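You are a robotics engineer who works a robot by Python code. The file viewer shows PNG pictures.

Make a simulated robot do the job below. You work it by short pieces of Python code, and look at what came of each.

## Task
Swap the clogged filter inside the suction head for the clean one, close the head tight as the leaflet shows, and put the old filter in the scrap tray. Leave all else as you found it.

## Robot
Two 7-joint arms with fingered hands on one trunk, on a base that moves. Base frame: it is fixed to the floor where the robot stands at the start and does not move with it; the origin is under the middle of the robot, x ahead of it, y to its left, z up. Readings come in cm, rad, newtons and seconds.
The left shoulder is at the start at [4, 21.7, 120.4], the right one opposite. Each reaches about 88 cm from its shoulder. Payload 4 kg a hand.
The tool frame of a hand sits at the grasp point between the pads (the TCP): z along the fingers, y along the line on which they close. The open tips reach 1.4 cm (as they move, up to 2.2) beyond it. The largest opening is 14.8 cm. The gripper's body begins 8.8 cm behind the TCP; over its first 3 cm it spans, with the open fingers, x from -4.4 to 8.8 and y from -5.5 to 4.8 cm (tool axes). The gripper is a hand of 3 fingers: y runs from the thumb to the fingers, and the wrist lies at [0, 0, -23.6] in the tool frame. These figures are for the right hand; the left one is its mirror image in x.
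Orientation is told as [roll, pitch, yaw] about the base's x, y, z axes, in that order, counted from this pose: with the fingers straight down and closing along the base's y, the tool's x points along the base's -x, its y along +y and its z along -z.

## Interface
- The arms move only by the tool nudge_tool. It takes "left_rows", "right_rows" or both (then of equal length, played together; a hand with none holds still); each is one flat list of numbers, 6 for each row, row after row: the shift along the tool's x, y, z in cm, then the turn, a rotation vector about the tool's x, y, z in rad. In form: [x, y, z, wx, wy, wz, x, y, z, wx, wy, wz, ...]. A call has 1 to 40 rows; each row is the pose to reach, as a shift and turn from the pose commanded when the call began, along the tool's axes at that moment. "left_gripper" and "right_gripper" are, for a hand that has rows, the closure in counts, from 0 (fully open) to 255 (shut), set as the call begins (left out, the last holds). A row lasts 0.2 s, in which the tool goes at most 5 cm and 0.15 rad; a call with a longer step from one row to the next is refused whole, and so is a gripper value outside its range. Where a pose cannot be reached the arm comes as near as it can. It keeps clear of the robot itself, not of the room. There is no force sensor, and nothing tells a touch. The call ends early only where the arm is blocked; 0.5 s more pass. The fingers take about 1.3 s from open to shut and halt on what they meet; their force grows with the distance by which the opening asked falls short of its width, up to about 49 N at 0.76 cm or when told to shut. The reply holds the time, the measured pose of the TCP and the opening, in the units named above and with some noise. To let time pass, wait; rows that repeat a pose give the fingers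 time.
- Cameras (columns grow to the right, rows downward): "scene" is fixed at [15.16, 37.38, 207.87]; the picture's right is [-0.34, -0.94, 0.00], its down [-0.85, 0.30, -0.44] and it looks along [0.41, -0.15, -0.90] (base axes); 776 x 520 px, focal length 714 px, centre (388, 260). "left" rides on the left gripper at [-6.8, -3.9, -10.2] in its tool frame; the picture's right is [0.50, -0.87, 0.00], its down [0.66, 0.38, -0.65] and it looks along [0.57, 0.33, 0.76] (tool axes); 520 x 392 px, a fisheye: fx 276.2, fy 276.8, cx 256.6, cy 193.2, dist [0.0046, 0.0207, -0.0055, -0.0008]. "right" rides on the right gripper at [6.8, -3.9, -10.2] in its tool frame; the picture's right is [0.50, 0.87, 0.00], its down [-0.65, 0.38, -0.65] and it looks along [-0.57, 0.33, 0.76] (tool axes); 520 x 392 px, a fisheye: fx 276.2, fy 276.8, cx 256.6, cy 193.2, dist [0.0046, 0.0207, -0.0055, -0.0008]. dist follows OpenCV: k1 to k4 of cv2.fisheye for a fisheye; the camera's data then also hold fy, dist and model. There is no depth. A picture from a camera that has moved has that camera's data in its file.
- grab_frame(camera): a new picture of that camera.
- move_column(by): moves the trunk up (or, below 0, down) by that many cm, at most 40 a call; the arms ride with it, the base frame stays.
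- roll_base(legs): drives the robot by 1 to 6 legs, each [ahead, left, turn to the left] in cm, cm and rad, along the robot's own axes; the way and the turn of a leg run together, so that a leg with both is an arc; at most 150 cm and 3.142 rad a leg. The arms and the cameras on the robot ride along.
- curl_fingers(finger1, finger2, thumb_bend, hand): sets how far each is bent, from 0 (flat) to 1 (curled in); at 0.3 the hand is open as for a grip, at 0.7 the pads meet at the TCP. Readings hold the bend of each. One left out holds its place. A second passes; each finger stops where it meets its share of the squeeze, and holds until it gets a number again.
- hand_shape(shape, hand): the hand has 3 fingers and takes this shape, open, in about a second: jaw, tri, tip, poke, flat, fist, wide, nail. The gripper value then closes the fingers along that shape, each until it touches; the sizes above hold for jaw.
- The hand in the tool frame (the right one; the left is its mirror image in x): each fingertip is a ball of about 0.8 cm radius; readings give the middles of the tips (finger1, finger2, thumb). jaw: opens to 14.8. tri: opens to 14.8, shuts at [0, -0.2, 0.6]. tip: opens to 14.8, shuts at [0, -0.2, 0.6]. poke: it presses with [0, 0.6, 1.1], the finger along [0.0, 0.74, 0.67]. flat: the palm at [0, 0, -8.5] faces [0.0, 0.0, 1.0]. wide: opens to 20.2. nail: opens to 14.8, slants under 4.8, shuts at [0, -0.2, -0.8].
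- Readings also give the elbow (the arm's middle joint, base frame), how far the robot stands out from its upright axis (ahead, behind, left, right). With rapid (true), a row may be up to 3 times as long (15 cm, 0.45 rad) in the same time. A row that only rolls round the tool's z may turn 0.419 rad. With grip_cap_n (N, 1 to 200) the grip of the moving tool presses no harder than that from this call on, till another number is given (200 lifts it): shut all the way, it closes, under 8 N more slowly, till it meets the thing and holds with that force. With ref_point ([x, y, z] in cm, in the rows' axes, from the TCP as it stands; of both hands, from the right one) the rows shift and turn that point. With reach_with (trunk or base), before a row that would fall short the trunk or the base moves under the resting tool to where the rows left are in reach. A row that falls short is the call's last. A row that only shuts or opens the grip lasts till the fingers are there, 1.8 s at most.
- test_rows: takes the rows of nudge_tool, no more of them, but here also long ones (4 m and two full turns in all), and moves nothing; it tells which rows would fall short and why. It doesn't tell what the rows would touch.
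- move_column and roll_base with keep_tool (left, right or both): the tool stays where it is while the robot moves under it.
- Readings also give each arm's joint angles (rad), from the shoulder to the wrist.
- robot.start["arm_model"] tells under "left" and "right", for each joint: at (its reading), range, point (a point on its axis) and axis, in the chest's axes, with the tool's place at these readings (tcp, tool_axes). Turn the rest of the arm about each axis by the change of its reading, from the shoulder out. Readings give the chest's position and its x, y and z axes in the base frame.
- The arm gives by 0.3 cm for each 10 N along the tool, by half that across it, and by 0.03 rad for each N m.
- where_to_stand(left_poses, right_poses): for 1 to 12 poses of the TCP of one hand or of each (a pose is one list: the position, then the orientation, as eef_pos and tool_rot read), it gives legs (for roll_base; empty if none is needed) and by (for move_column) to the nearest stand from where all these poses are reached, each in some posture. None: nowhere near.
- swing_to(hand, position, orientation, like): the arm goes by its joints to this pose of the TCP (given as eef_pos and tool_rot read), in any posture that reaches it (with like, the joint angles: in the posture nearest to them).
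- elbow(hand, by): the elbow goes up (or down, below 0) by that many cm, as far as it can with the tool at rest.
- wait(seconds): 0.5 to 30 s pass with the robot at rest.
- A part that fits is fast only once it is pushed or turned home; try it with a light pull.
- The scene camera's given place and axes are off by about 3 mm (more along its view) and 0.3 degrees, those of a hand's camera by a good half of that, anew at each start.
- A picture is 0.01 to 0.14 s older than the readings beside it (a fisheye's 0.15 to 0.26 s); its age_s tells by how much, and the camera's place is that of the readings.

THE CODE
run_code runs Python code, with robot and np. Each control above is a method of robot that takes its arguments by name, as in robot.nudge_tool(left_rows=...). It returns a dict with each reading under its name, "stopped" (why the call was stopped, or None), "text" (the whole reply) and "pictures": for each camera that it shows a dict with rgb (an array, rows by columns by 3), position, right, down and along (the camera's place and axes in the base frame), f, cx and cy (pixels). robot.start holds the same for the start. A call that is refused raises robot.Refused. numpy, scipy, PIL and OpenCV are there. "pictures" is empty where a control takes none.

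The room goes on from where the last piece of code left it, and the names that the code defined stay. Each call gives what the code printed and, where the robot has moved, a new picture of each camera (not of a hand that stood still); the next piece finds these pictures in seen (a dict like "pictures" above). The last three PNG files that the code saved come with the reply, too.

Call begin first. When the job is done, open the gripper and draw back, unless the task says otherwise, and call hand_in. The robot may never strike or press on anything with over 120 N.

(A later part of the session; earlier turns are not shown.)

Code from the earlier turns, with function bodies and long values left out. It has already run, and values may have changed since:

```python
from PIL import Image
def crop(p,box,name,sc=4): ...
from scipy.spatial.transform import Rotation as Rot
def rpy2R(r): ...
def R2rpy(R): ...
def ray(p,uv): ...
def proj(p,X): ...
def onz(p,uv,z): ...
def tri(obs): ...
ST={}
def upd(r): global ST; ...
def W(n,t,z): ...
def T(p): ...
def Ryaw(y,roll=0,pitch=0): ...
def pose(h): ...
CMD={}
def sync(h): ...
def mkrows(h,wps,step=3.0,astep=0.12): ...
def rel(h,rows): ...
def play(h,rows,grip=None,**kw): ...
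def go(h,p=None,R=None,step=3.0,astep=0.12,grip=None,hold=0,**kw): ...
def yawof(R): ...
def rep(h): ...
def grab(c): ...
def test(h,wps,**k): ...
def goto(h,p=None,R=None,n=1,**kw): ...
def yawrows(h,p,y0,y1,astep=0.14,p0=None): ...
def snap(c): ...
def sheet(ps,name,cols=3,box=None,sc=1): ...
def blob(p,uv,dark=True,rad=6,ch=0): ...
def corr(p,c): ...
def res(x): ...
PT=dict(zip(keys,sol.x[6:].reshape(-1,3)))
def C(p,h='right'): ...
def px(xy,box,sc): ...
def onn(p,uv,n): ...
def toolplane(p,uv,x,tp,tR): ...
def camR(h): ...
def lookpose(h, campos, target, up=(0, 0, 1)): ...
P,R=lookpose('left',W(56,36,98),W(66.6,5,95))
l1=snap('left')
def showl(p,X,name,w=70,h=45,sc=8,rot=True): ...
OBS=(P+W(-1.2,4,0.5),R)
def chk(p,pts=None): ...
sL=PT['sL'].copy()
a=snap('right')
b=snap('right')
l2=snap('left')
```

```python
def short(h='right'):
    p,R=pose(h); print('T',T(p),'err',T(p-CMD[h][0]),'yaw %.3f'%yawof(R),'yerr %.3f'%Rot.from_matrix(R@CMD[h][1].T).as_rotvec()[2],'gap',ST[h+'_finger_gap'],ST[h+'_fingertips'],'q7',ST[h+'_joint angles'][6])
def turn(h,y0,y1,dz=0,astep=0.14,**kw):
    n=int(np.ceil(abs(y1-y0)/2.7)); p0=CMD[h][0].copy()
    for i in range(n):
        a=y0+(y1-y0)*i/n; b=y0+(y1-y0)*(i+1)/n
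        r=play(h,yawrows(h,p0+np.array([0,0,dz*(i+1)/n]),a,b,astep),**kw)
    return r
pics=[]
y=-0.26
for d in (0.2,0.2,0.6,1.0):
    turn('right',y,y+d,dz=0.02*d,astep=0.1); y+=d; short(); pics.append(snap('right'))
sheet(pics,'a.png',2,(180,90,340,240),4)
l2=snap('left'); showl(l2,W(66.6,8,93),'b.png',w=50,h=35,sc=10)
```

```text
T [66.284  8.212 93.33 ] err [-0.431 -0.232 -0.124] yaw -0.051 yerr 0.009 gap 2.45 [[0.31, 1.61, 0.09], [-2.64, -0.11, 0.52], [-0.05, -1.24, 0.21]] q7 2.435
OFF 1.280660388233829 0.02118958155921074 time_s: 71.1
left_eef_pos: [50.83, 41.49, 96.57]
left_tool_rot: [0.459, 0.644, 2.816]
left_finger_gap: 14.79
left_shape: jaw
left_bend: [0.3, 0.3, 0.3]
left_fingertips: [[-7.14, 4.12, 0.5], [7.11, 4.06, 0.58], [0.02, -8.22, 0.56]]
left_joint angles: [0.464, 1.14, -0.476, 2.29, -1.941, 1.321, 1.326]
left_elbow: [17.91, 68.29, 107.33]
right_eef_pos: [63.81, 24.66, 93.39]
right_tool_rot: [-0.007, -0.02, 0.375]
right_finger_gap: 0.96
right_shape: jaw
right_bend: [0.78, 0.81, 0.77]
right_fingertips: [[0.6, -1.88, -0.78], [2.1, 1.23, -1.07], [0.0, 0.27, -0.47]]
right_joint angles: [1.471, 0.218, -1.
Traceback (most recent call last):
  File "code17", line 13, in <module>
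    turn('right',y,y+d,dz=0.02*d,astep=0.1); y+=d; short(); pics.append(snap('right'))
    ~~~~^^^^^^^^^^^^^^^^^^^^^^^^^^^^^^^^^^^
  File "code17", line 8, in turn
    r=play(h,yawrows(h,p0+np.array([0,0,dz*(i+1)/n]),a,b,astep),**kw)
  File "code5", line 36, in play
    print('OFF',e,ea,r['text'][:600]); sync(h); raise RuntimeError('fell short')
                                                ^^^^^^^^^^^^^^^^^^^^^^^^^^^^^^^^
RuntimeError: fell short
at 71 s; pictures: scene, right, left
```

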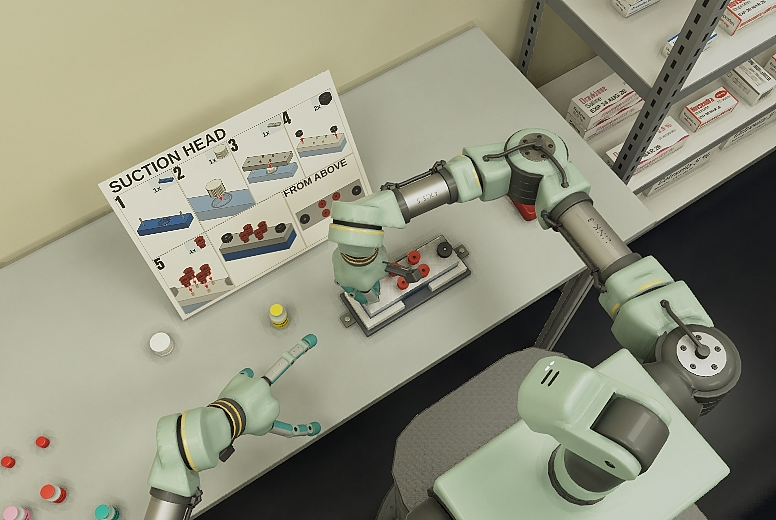

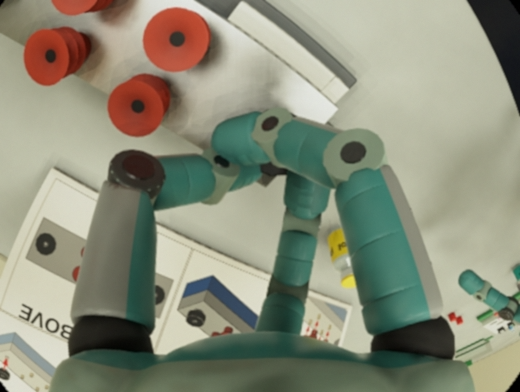

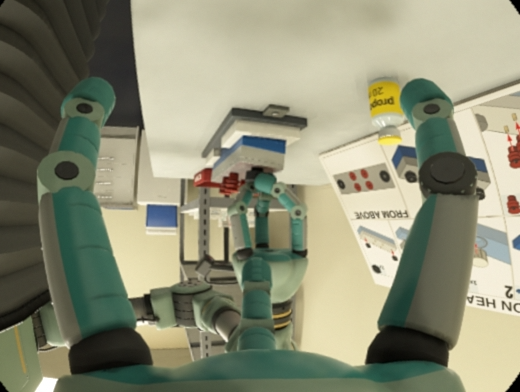

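```python
rep('right'); print(ST['right_fingertips'])
l2=snap('left'); showl(l2,W(66.6,8,93),'b.png',w=60,h=50,sc=9)
crop(seen['scene'],(320,210,490,350),'c.png',6)
Image.fromarray(pics[0]['rgb']).resize((1040,784),Image.LANCZOS).save('a.png')
```

```text
right T [67.798  9.124 93.39 ] err [0. 0. 0.] rerr [0. 0. 0.] yaw 0.140 gap 0.96 bend [0.78, 0.81, 0.77] 
   q [1.471, 0.218, -1.546, 1.669, -2.316, 1.923, 2.262] elb [ 60.311 -18.841 117.37 ] t 71.1
[[0.6, -1.88, -0.78], [2.1, 1.23, -1.07], [0.0, 0.27, -0.47]]
at 72 s; pictures: scene, right, left, b.png, c.png, a.png
```

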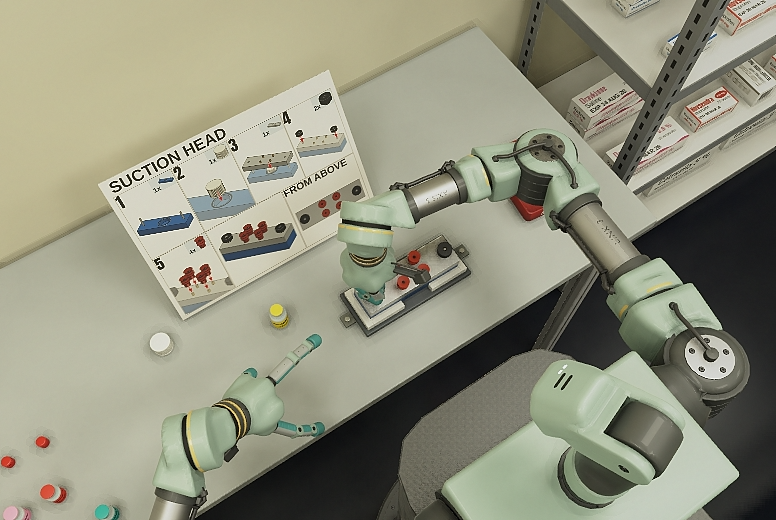

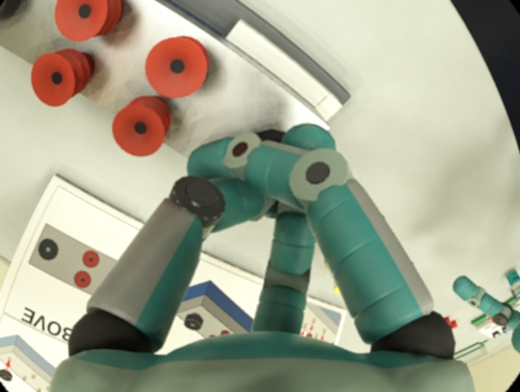

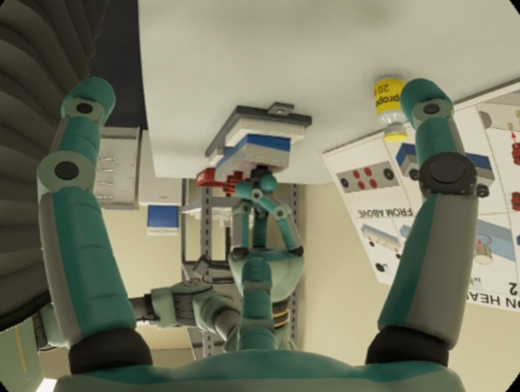

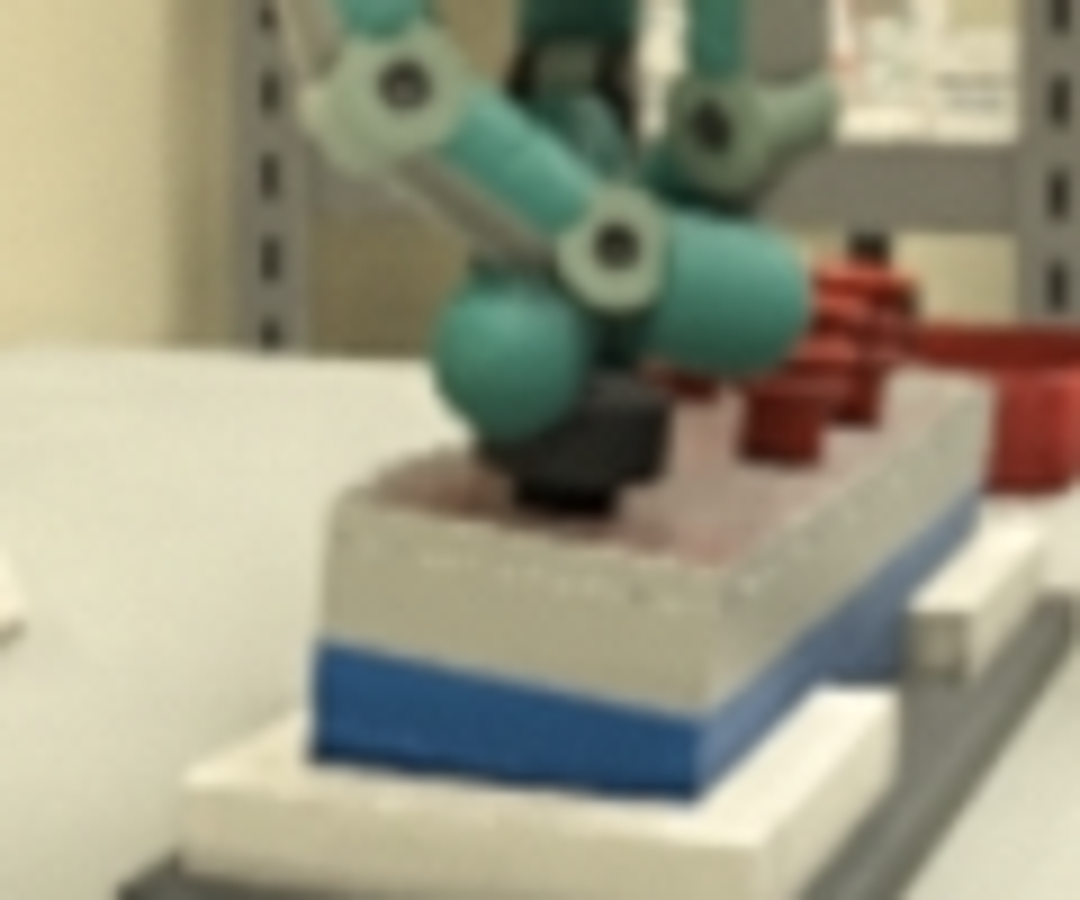

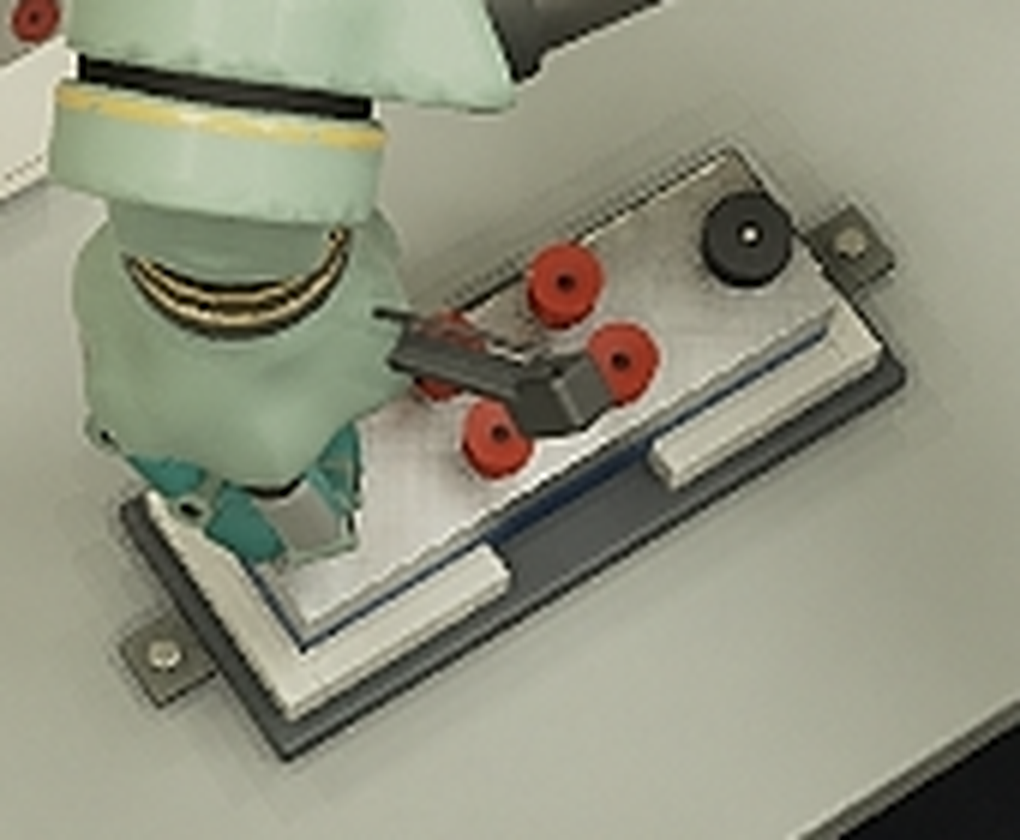

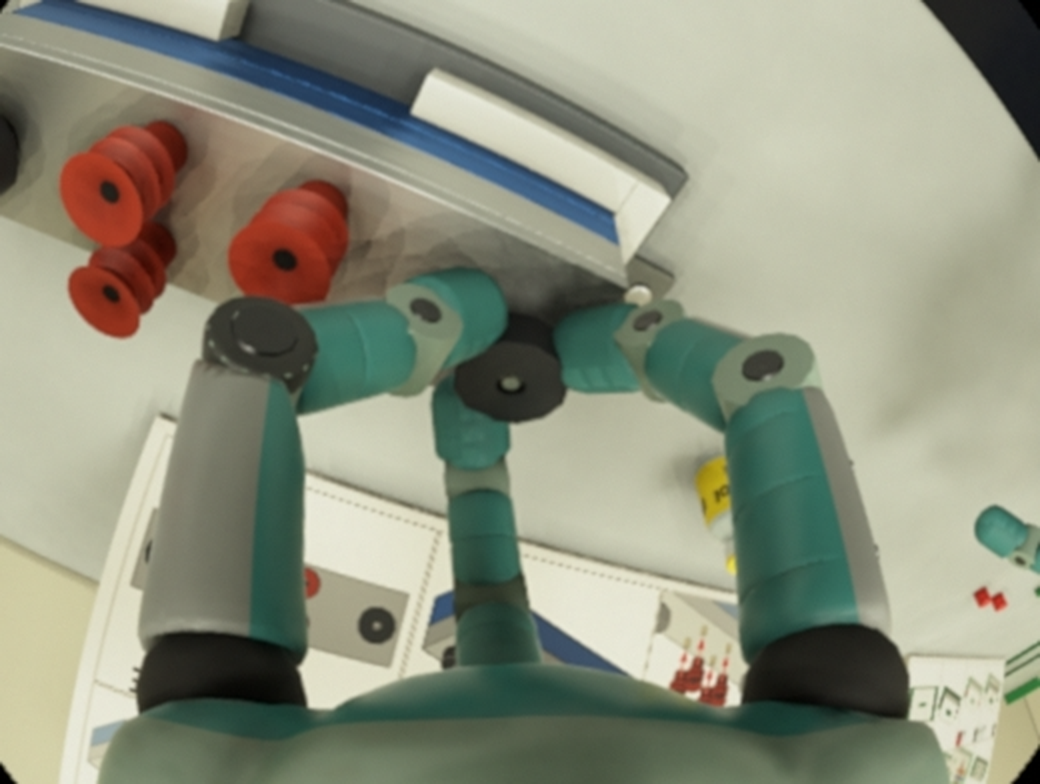

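```python
upd(robot.wait(seconds=0.5)); sync('right'); short()
go('right',CMD['right'][0]+[0,0,3.5],step=0.7); short()
go('right',grip=170,hold=3); short(); sync('right')
l2=snap('left'); showl(l2,W(66.6,8,93),'b.png',w=60,h=50,sc=9)
a=snap('right'); chk(a)
crop(grab('scene'),(320,210,490,350),'c.png',6)
```

```text
T [66.63   8.499 93.96 ] err [0. 0. 0.] yaw 0.146 yerr 0.000 gap 0.0 [[0.09, -1.87, -0.19], [2.35, 0.53, -0.93], [-0.03, 1.46, -0.47]] q7 2.248
T [66.716  8.386 96.9  ] err [ 0.086 -0.113 -0.56 ] yaw 0.142 yerr -0.004 gap 0.0 [[1.01, -1.09, 0.44], [1.29, 0.51, -0.2], [0.01, 0.25, 0.37]] q7 2.238
T [66.716  8.386 96.9  ] err [ 0.086 -0.113 -0.56 ] yaw 0.142 yerr -0.004 gap 4.87 [[2.81, 1.6, 0.6], [-2.81, 1.63, 0.58], [0.0, -3.2, 0.68]] q7 2.238
c1 px [120.651   6.094] dT [-0.52   0.076  0.   ] 45
c2 px [192.485  49.799] dT [-0.554  0.069  0.   ] 44
c4 px [161.589  96.917] dT [-0.467  0.054  0.   ] 45
sL px [267.227 130.684] dT [-0.515  0.171  0.   ] 82
at 77 s; pictures: scene, right, b.png, c.png
```

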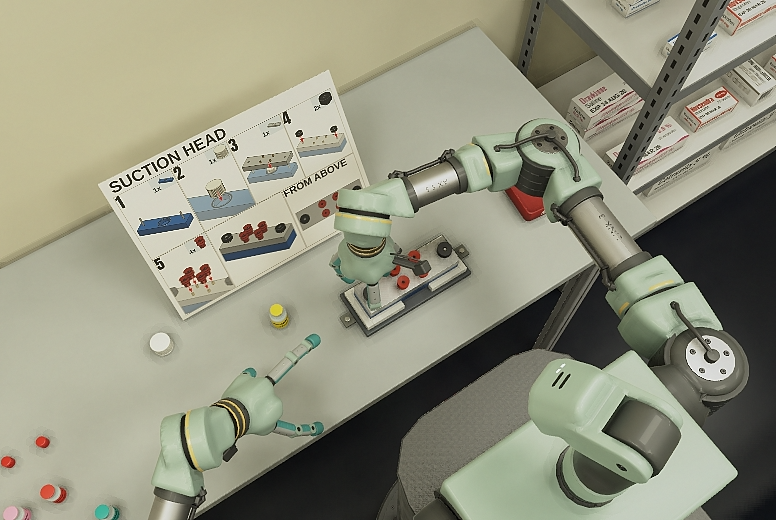

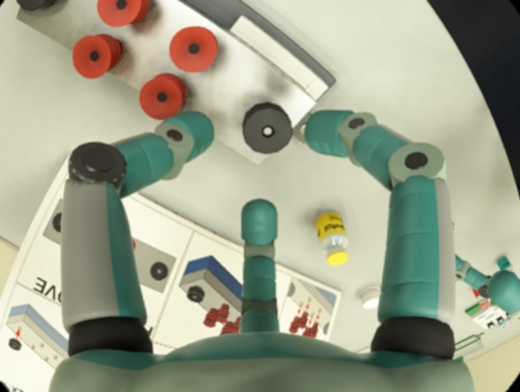

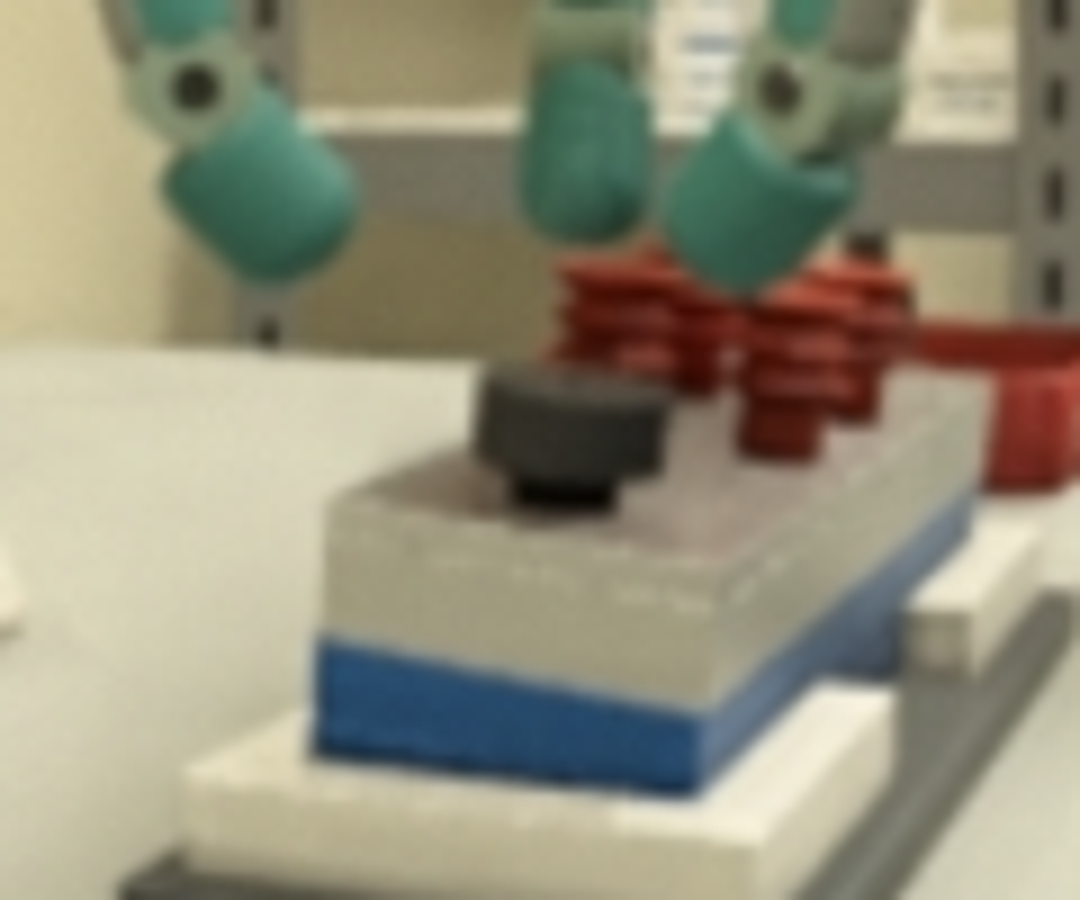

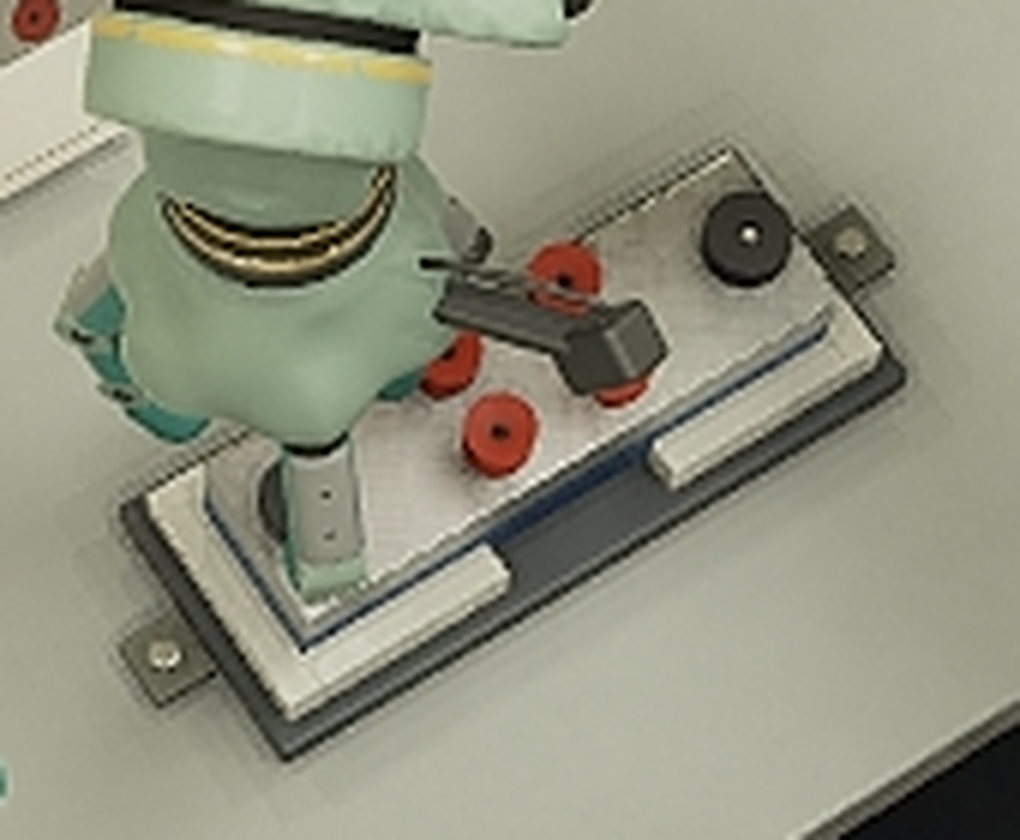

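```python
goto('right',W(72.1,5.6,97),Ryaw(0.524),grip=152); short()
f=np.array(ST['right_fingertips'][0]); p,R=pose('right'); print('finger1',T(p+R@f))
tgt=W(68.4,5.6,0); d=tgt-(p+R@f); d[2]=0
goto('right',p+d+[0,0,-2.6],step=1); short()
a=snap('right'); l=snap('left'); showl(l,W(66.6,8,93),'b.png',w=60,h=50,sc=9)
```

```text
T [72.233  5.574 97.05 ] err [ 0.133 -0.026  0.05 ] yaw 0.524 yerr 0.000 gap 5.97 [[3.3, 1.96, 0.63], [-3.37, 1.94, 0.59], [-0.03, -3.77, 0.63]] q7 1.691
finger1 [68.395  5.621 96.424]
T [72.142  5.534 94.31 ] err [-0.097 -0.019 -0.14 ] yaw 0.525 yerr 0.001 gap 5.97 [[3.3, 1.96, 0.63], [-3.37, 1.94, 0.59], [-0.03, -3.77, 0.63]] q7 1.714
at 81 s; pictures: scene, right, b.png
```

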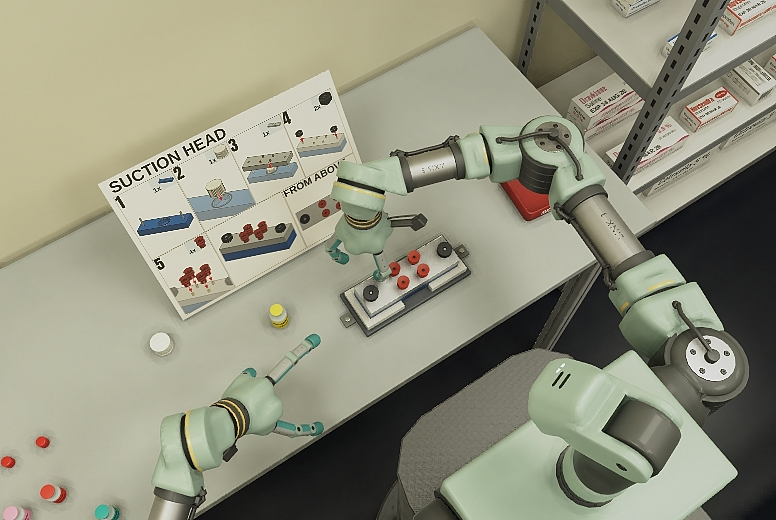

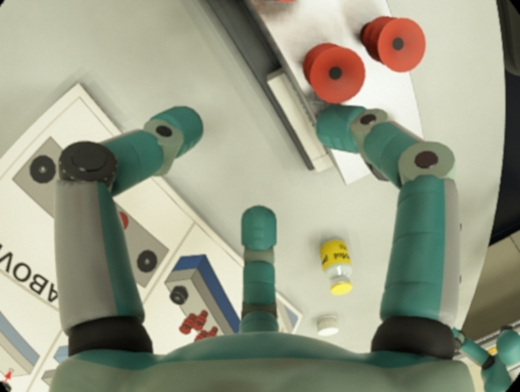

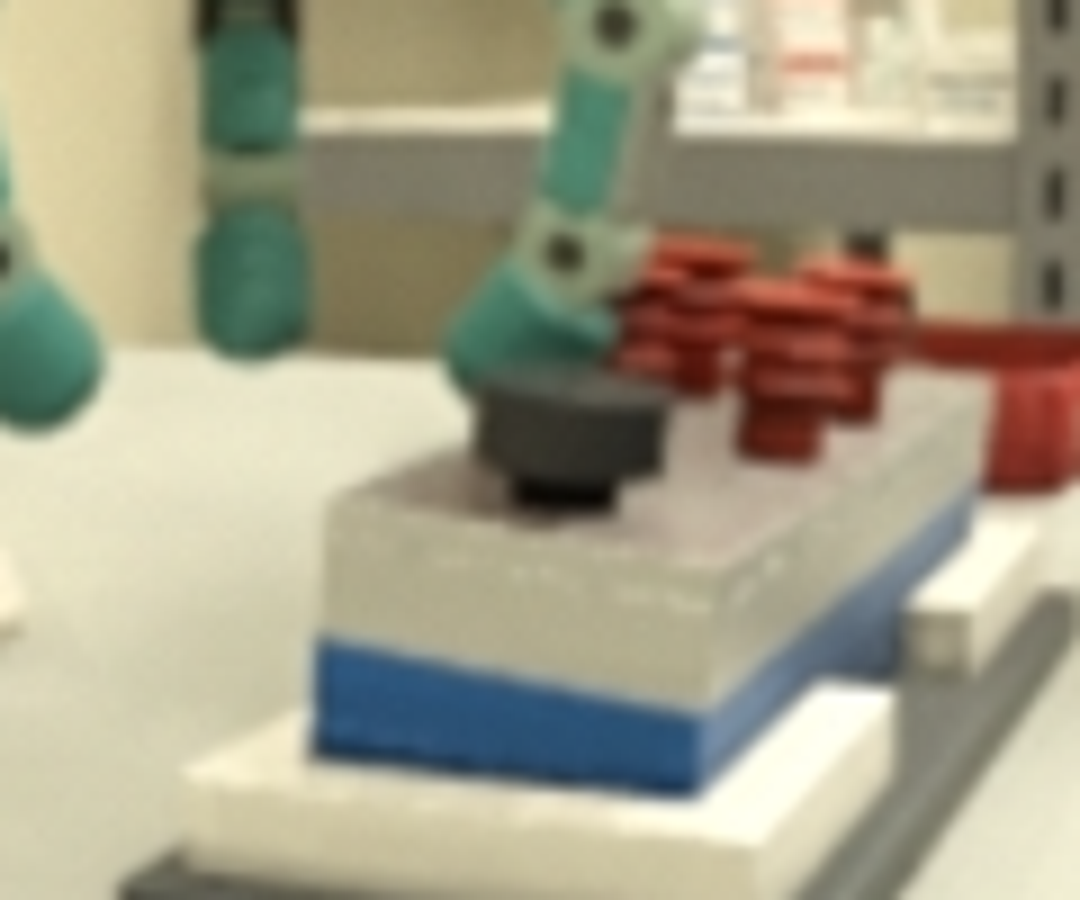

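```python
p0=CMD['right'][0].copy(); ps=[]
for z,dn in ((93.6,0),(93.3,0.1),(93.0,0.2),(92.8,0.25)):
    q=p0+W(dn,0,0); q[2]=z
    go('right',q,step=0.4); short(); ps.append(snap('left'))
def sheetl(ps,X,name,w=50,h=40,sc=6,cols=2):
    ims=[]
    for p in ps:
        uv=proj(p,X); u,v=int(uv[0]),int(uv[1])
        ims.append({'rgb':np.array(Image.fromarray(p['rgb']).crop((u-w,v-h,u+w,v+h)).rotate(180))})
    sheet(ims,name,cols,None,sc)
sheetl(ps,W(66.6,8,92),'a.png')
```

```text
T [72.172  5.445 93.59 ] err [-0.067 -0.108 -0.01 ] yaw 0.525 yerr 0.001 gap 5.97 [[3.3, 1.96, 0.63], [-3.37, 1.94, 0.59], [-0.03, -3.77, 0.63]] q7 1.717
T [72.337  5.405 93.29 ] err [-0.002 -0.148 -0.01 ] yaw 0.525 yerr 0.001 gap 5.98 [[3.3, 1.96, 0.63], [-3.37, 1.94, 0.59], [-0.03, -3.77, 0.63]] q7 1.716
T [72.485  5.38  93.32 ] err [ 0.047 -0.173  0.32 ] yaw 0.524 yerr 0.000 gap 5.99 [[3.23, 1.92, 0.61], [-3.37, 1.94, 0.59], [-0.03, -3.77, 0.63]] q7 1.705
T [72.506  5.427 93.33 ] err [ 0.018 -0.127  0.53 ] yaw 0.524 yerr 0.000 gap 5.97 [[3.23, 1.92, 0.61], [-3.37, 1.94, 0.59], [-0.03, -3.77, 0.63]] q7 1.696
at 87 s; pictures: scene, right, a.png
```

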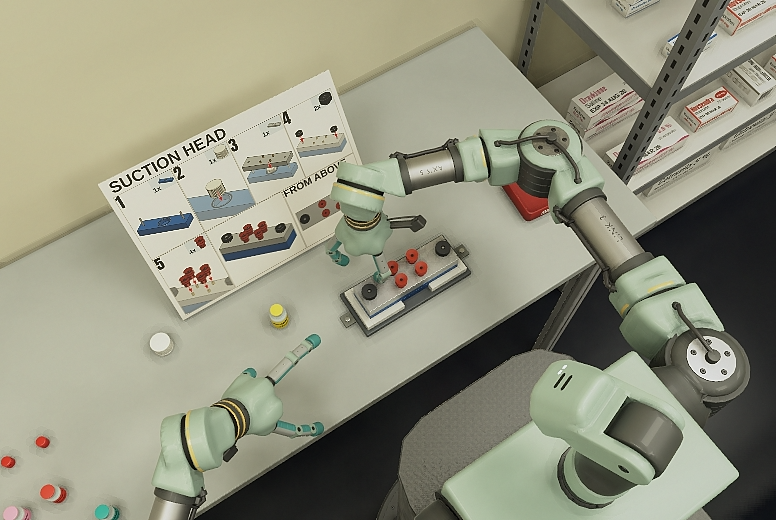

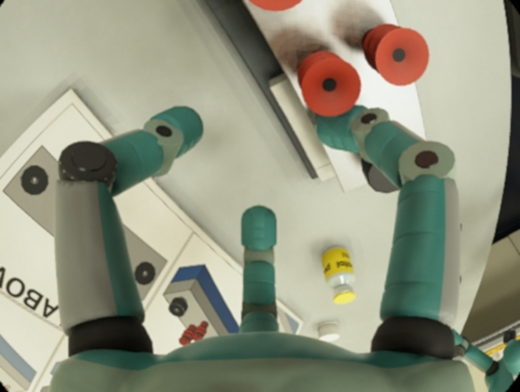

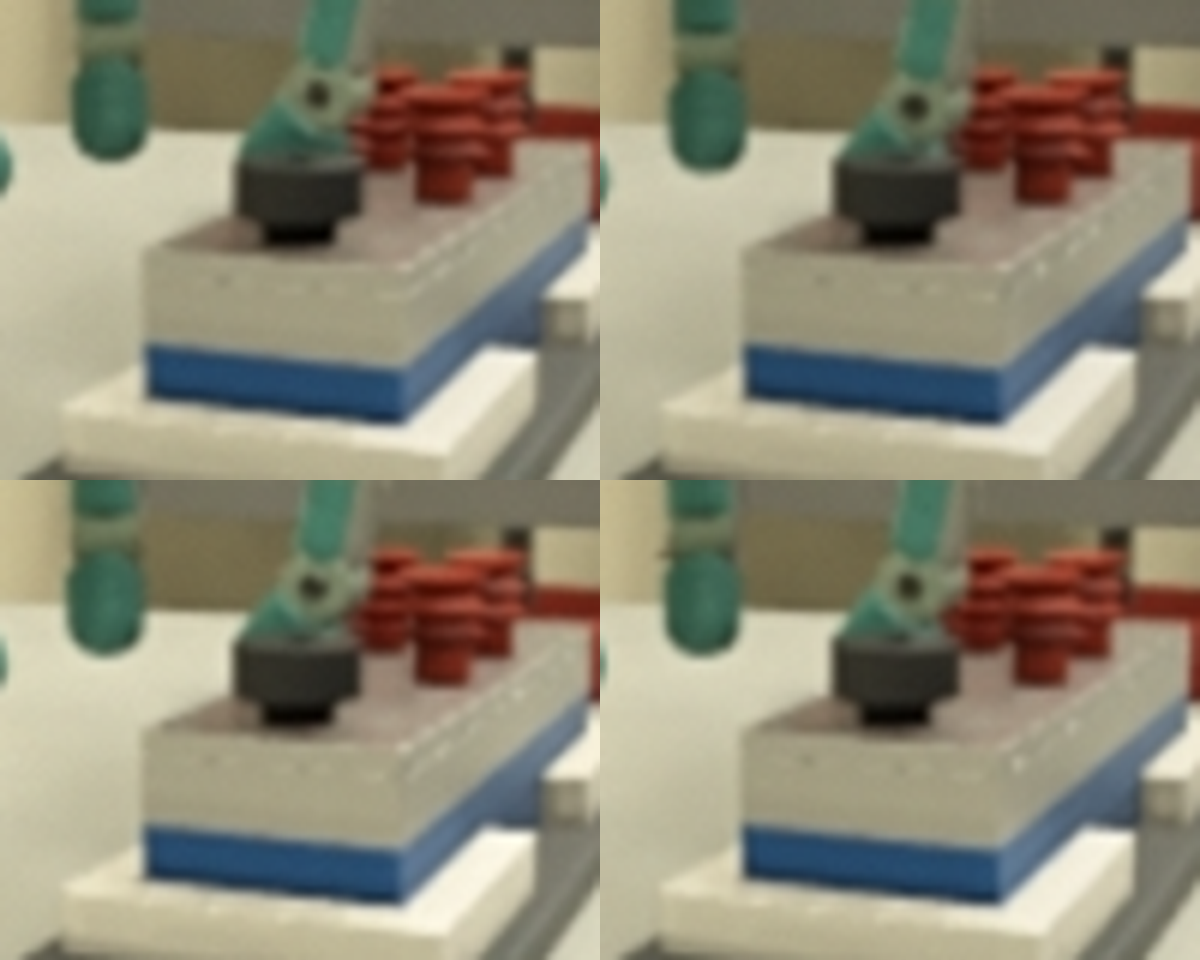

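```python
go('right',CMD['right'][0]+[0,0,4.2],step=1); sync('right')
goto('right',[sL[0],sL[1],96.5],Ryaw(-0.26),grip=192)
a=snap('right'); chk(a); crop(a,(160,60,360,210),'a.png',5); short()
```

```text
c2 px [155.405  96.019] dT [-0.174  0.075  0.   ] 48
c4 px [144.018 145.203] dT [-0.043 -0.355  0.   ] 13
sL px [258.416 138.335] dT [-0.179  0.045  0.   ] 43
T [66.736  8.597 96.33 ] err [ 0.021  0.153 -0.17 ] yaw -0.255 yerr 0.005 gap 3.6 [[2.28, 1.28, 0.61], [-2.25, 1.34, 0.62], [0.03, -2.64, 0.59]] q7 2.597
at 91 s; pictures: scene, right, a.png
```

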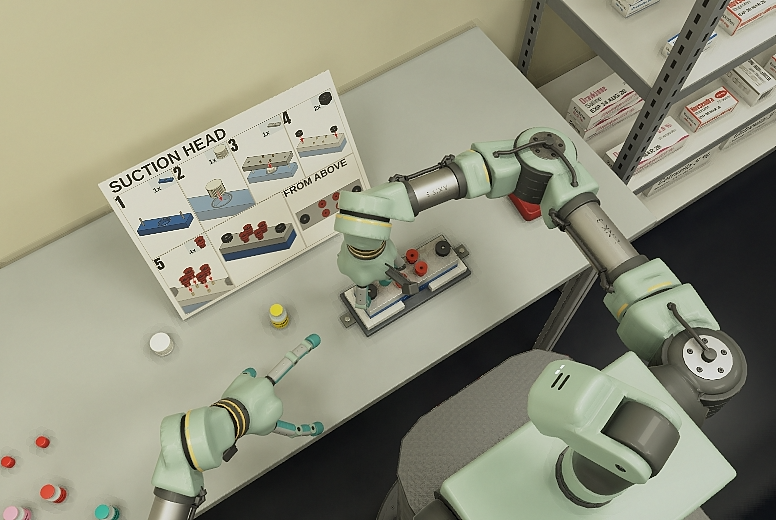

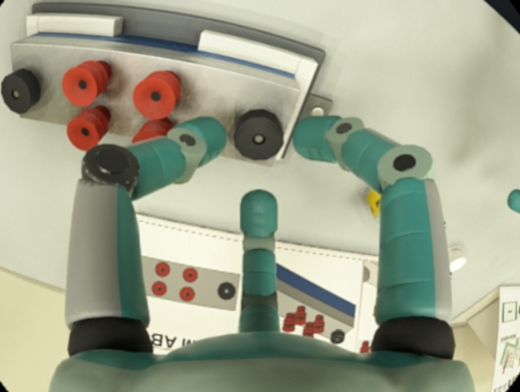

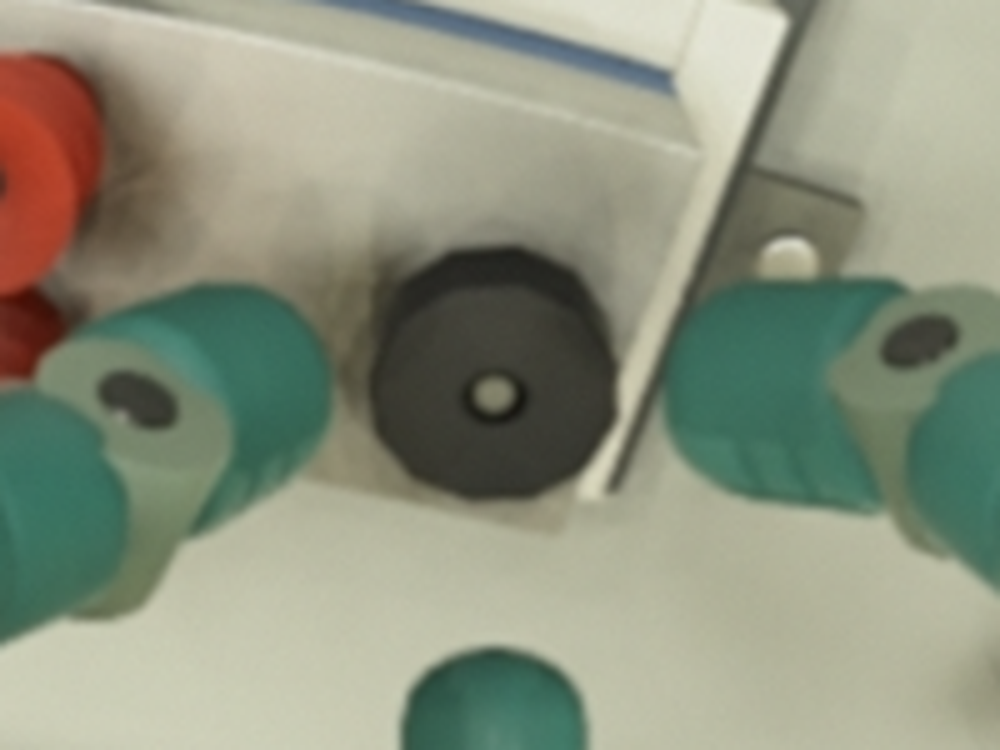

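```python
sL=W(66.58,8.48,93.3)
goto('right',[sL[0],sL[1],93.5],Ryaw(-0.26),step=1); short()
go('right',grip=255,hold=2,grip_cap_n=15); short()
def tw(h='right'):
    f=np.array(ST[h+'_fingertips']); s=1 if h=='right' else -1
    f=f*[s,1,1]
    t1=f[0,:2]@np.array([-0.5,0.866]); t2=f[1,:2]@np.array([-0.5,-0.866]); t3=f[2,0]
    return np.array([t1,t2,t3])
y=-0.26; pics=[snap('right')]
for i in range(8):
    turn('right',y,y+0.05); y+=0.05; short(); print('   twist',tw())
    if i%2: pics.append(snap('right'))
    if np.abs(tw()).max()>0.6: break
sheet(pics,'a.png',3,(190,100,330,230),4)
```

```text
T [66.672  8.458 93.43 ] err [ 0.092 -0.022 -0.07 ] yaw -0.263 yerr -0.003 gap 3.6 [[2.28, 1.28, 0.61], [-2.25, 1.34, 0.62], [0.03, -2.64, 0.59]] q7 2.618
T [66.767  8.425 93.31 ] err [ 0.187 -0.055 -0.19 ] yaw -0.264 yerr -0.004 gap 2.26 [[1.75, 0.92, 0.51], [-1.47, 1.03, 0.64], [0.04, -1.89, 0.62]] q7 2.618
T [66.752  8.449 93.31 ] err [ 0.172 -0.031 -0.19 ] yaw -0.210 yerr -0.000 gap 2.26 [[1.56, 0.94, 0.45], [-1.58, 0.8, 0.64], [0.04, -1.89, 0.62]] q7 2.569
   twist [0.034 0.097 0.04 ]
T [66.772  8.445 93.31 ] err [ 0.192 -0.035 -0.19 ] yaw -0.165 yerr -0.005 gap 2.26 [[1.56, 0.94, 0.45], [-1.65, 0.74, 0.49], [0.04, -1.89, 0.62]] q7 2.527
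   twist [0.034 0.184 0.04 ]
T [66.796  8.46  93.31 ] err [ 0.216 -0.02  -0.19 ] yaw -0.113 yerr -0.003 gap 2.26 [[1.71, 1.05, 0.44], [-1.53, 0.84, 0.49], [0.04, -1.89, 0.62]] q7 2.48
   twist [0.054 0.038 0.04 ]
T [66.762  8.447 93.32 ] err [ 0.182 -0.033 -0.18 ] yaw -0.060 yerr 0.000 gap 2.26 [[1.56, 1.01, 0.48], [-1.53, 0.84, 0.49], [0.04, -1.89, 0.62]] q7 2.442
   twist [0.095 0.038 0.04 ]
T [66.764  8.457 93.31 ] err [ 0.184 -0.023 -0.19 ] yaw -0.022 yerr -0.012 gap 2.26 [[1.69, 1.02, 0.56], [-1.53, 0.84, 0.49], [0.04, -1.89, 0.62]] q7 2.402
   twist [0.038 0.038 0.04 ]
T [66.654  8.514 93.39 ] err [ 0.074  0.034 -0.11 ] yaw 0.036 yerr -0.004 gap 2.26 [[1.71, 0.79, 0.53], [-1.42, 0.94, 0.47], [0.04, -1.89, 0.62]] q7 2.353
   twist [-0.171 -0.104  0.04 ]
T [66.623  8.511 93.4  ] err [ 0.043  0.031 -0.1  ] yaw 0.087 yerr -0.003 gap 2.26 [[1.71, 0.94, 0.44], [-1.59, 0.87, 0.49], [0.04, -1.89, 0.62]] q7 2.309
   twist [-0.041  0.042  0.04 ]
T [66.633  8.509 93.4  ] err [ 0.053  0.029 -0.1  ] yaw 0.132 yerr -0.008 gap 2.26 [[1.63, 0.9, 0.44], [-1.59, 0.87, 0.49], [0.04, -1.89, 0.62]] q7 2.265
   twist [-0.036  0.042  0.04 ]
at 103 s; pictures: scene, right, a.png
```

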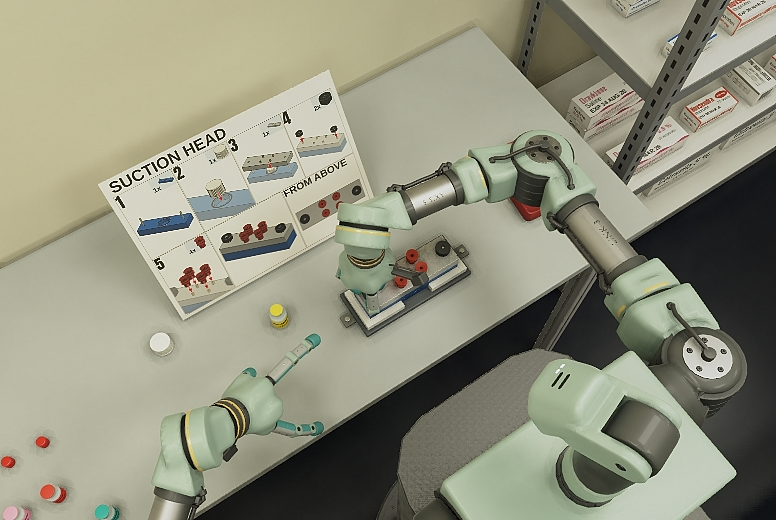

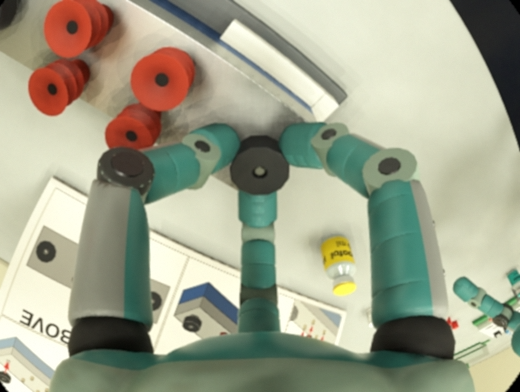

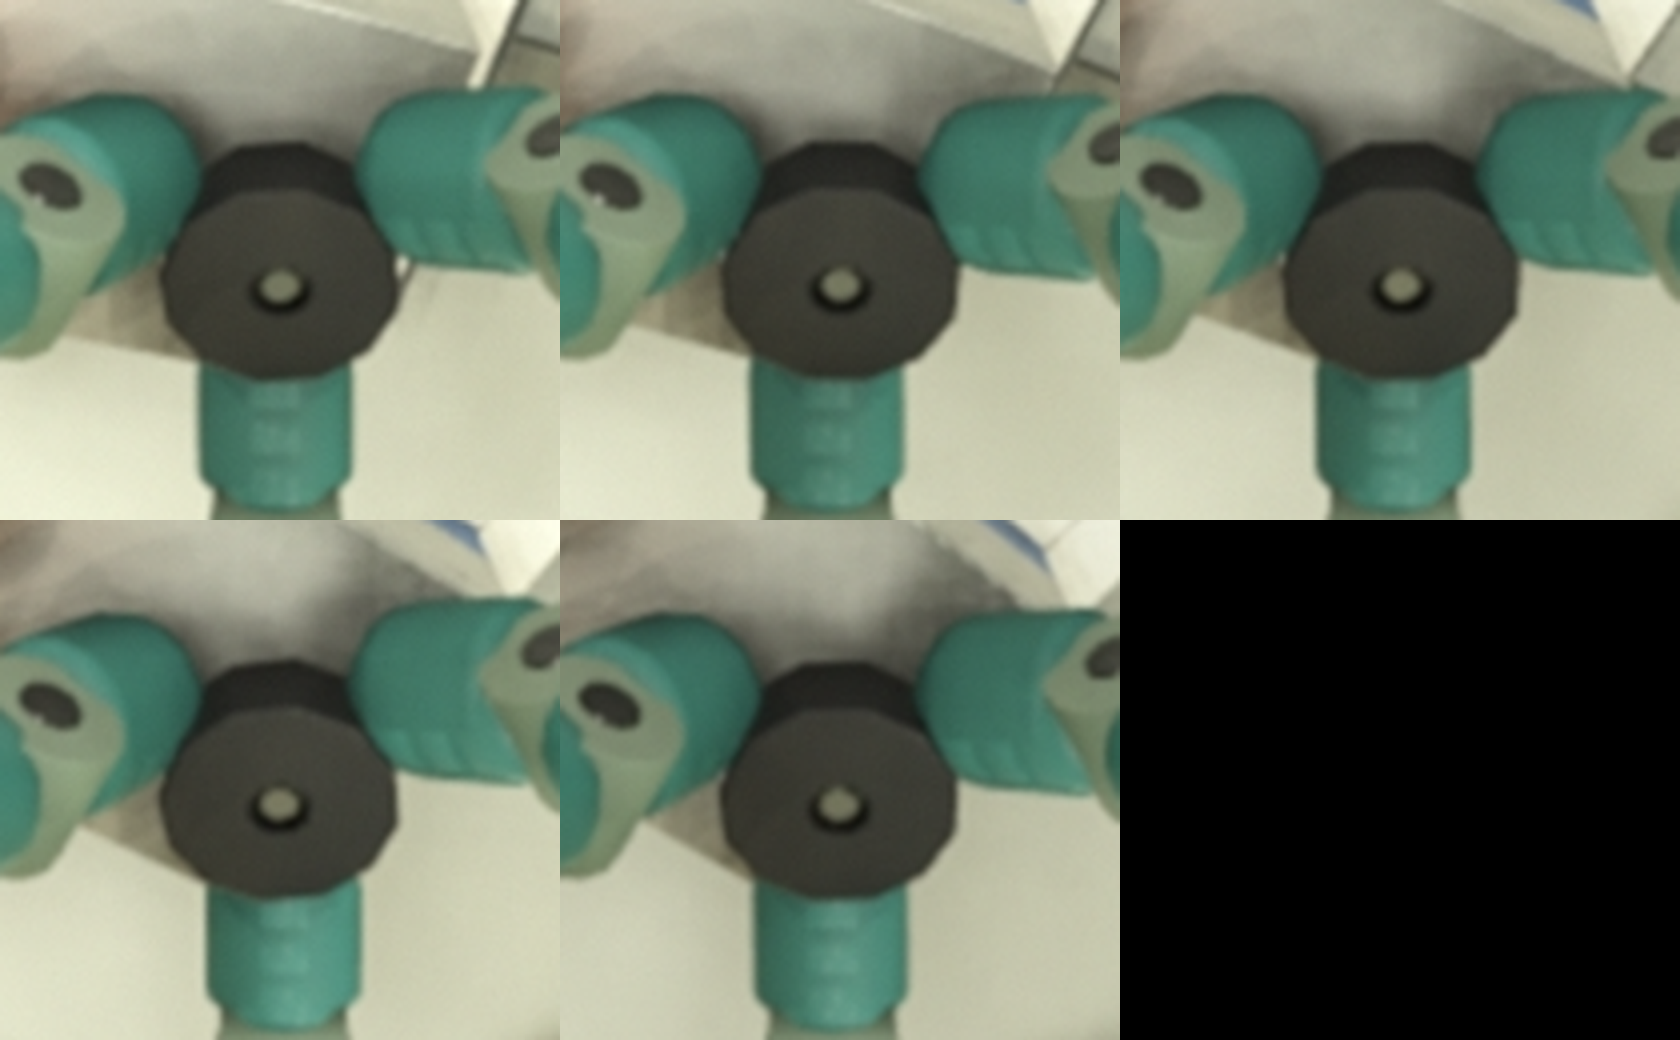

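```python
pics=[]; ls=[snap('left')]
log=[]
for i in range(8):
    d=0.6
    ez=(pose('right')[0]-CMD['right'][0])[2]
    turn('right',y,y+d,dz=float(np.clip(ez+0.12,0,0.2)),astep=0.12); y+=d; short(); print('   twist',tw(),'y',y)
    if i%2: pics.append(snap('right')); ls.append(snap('left'))
    if np.abs(tw()).max()>0.5: break
sheet(pics,'a.png',2,(190,100,330,230),4)
sheetl(ls,W(66.6,8,93),'b.png',w=35,h=30,sc=7,cols=3)
```

```text
T [66.676  8.519 93.42 ] err [ 0.096  0.039 -0.1  ] yaw 0.740 yerr -0.000 gap 2.25 [[1.66, 0.98, 0.53], [-1.55, 0.91, 0.53], [0.04, -1.89, 0.62]] q7 1.714
   twist [ 0.019 -0.013  0.04 ] y 0.74
T [66.66   8.492 93.42 ] err [ 0.08   0.012 -0.12 ] yaw 1.336 yerr -0.004 gap 2.25 [[1.66, 0.98, 0.53], [-1.46, 0.88, 0.55], [0.01, -1.69, 0.58]] q7 1.159
   twist [ 0.019 -0.032  0.01 ] y 1.3399999999999999
T [66.613  8.514 93.31 ] err [ 0.033  0.034 -0.23 ] yaw 1.939 yerr -0.001 gap 2.27 [[1.66, 0.98, 0.53], [-1.53, 0.89, 0.64], [0.01, -1.69, 0.58]] q7 0.593
   twist [ 0.019 -0.006  0.01 ] y 1.94
T [66.572  8.513 93.31 ] err [-0.008  0.033 -0.23 ] yaw 2.536 yerr -0.004 gap 2.25 [[1.66, 0.98, 0.53], [-1.53, 0.89, 0.64], [0.01, -1.69, 0.58]] q7 0.024
   twist [ 0.019 -0.006  0.01 ] y 2.54
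T [66.56   8.465 93.38 ] err [-0.02  -0.015 -0.16 ] yaw 3.136 yerr -0.004 gap 2.26 [[1.66, 0.98, 0.53], [-1.53, 0.89, 0.64], [0.01, -1.69, 0.58]] q7 -0.562
   twist [ 0.019 -0.006  0.01 ] y 3.14
T [66.527  8.411 93.38 ] err [-0.053 -0.069 -0.16 ] yaw -2.547 yerr -0.004 gap 2.25 [[1.66, 0.98, 0.53], [-1.5, 0.8, 0.54], [0.01, -1.69, 0.58]] q7 -1.141
   twist [0.019 0.057 0.01 ] y 3.74
T [66.63   8.242 93.43 ] err [ 0.05  -0.238 -0.11 ] yaw -1.947 yerr -0.004 gap 2.24 [[1.69, 1.02, 0.57], [-1.48, 0.93, 0.56], [-0.05, -1.92, 0.56]] q7 -1.737
   twist [ 0.038 -0.065 -0.05 ] y 4.34
T [66.688  8.311 93.44 ] err [ 0.108 -0.169 -0.11 ] yaw -1.350 yerr -0.007 gap 2.22 [[1.66, 0.83, 0.42], [-1.55, 0.81, 0.56], [-0.05, -1.92, 0.56]] q7 -2.334
   twist [-0.111  0.074 -0.05 ] y 4.9399999999999995
at 121 s; pictures: scene, right, a.png, b.png
```

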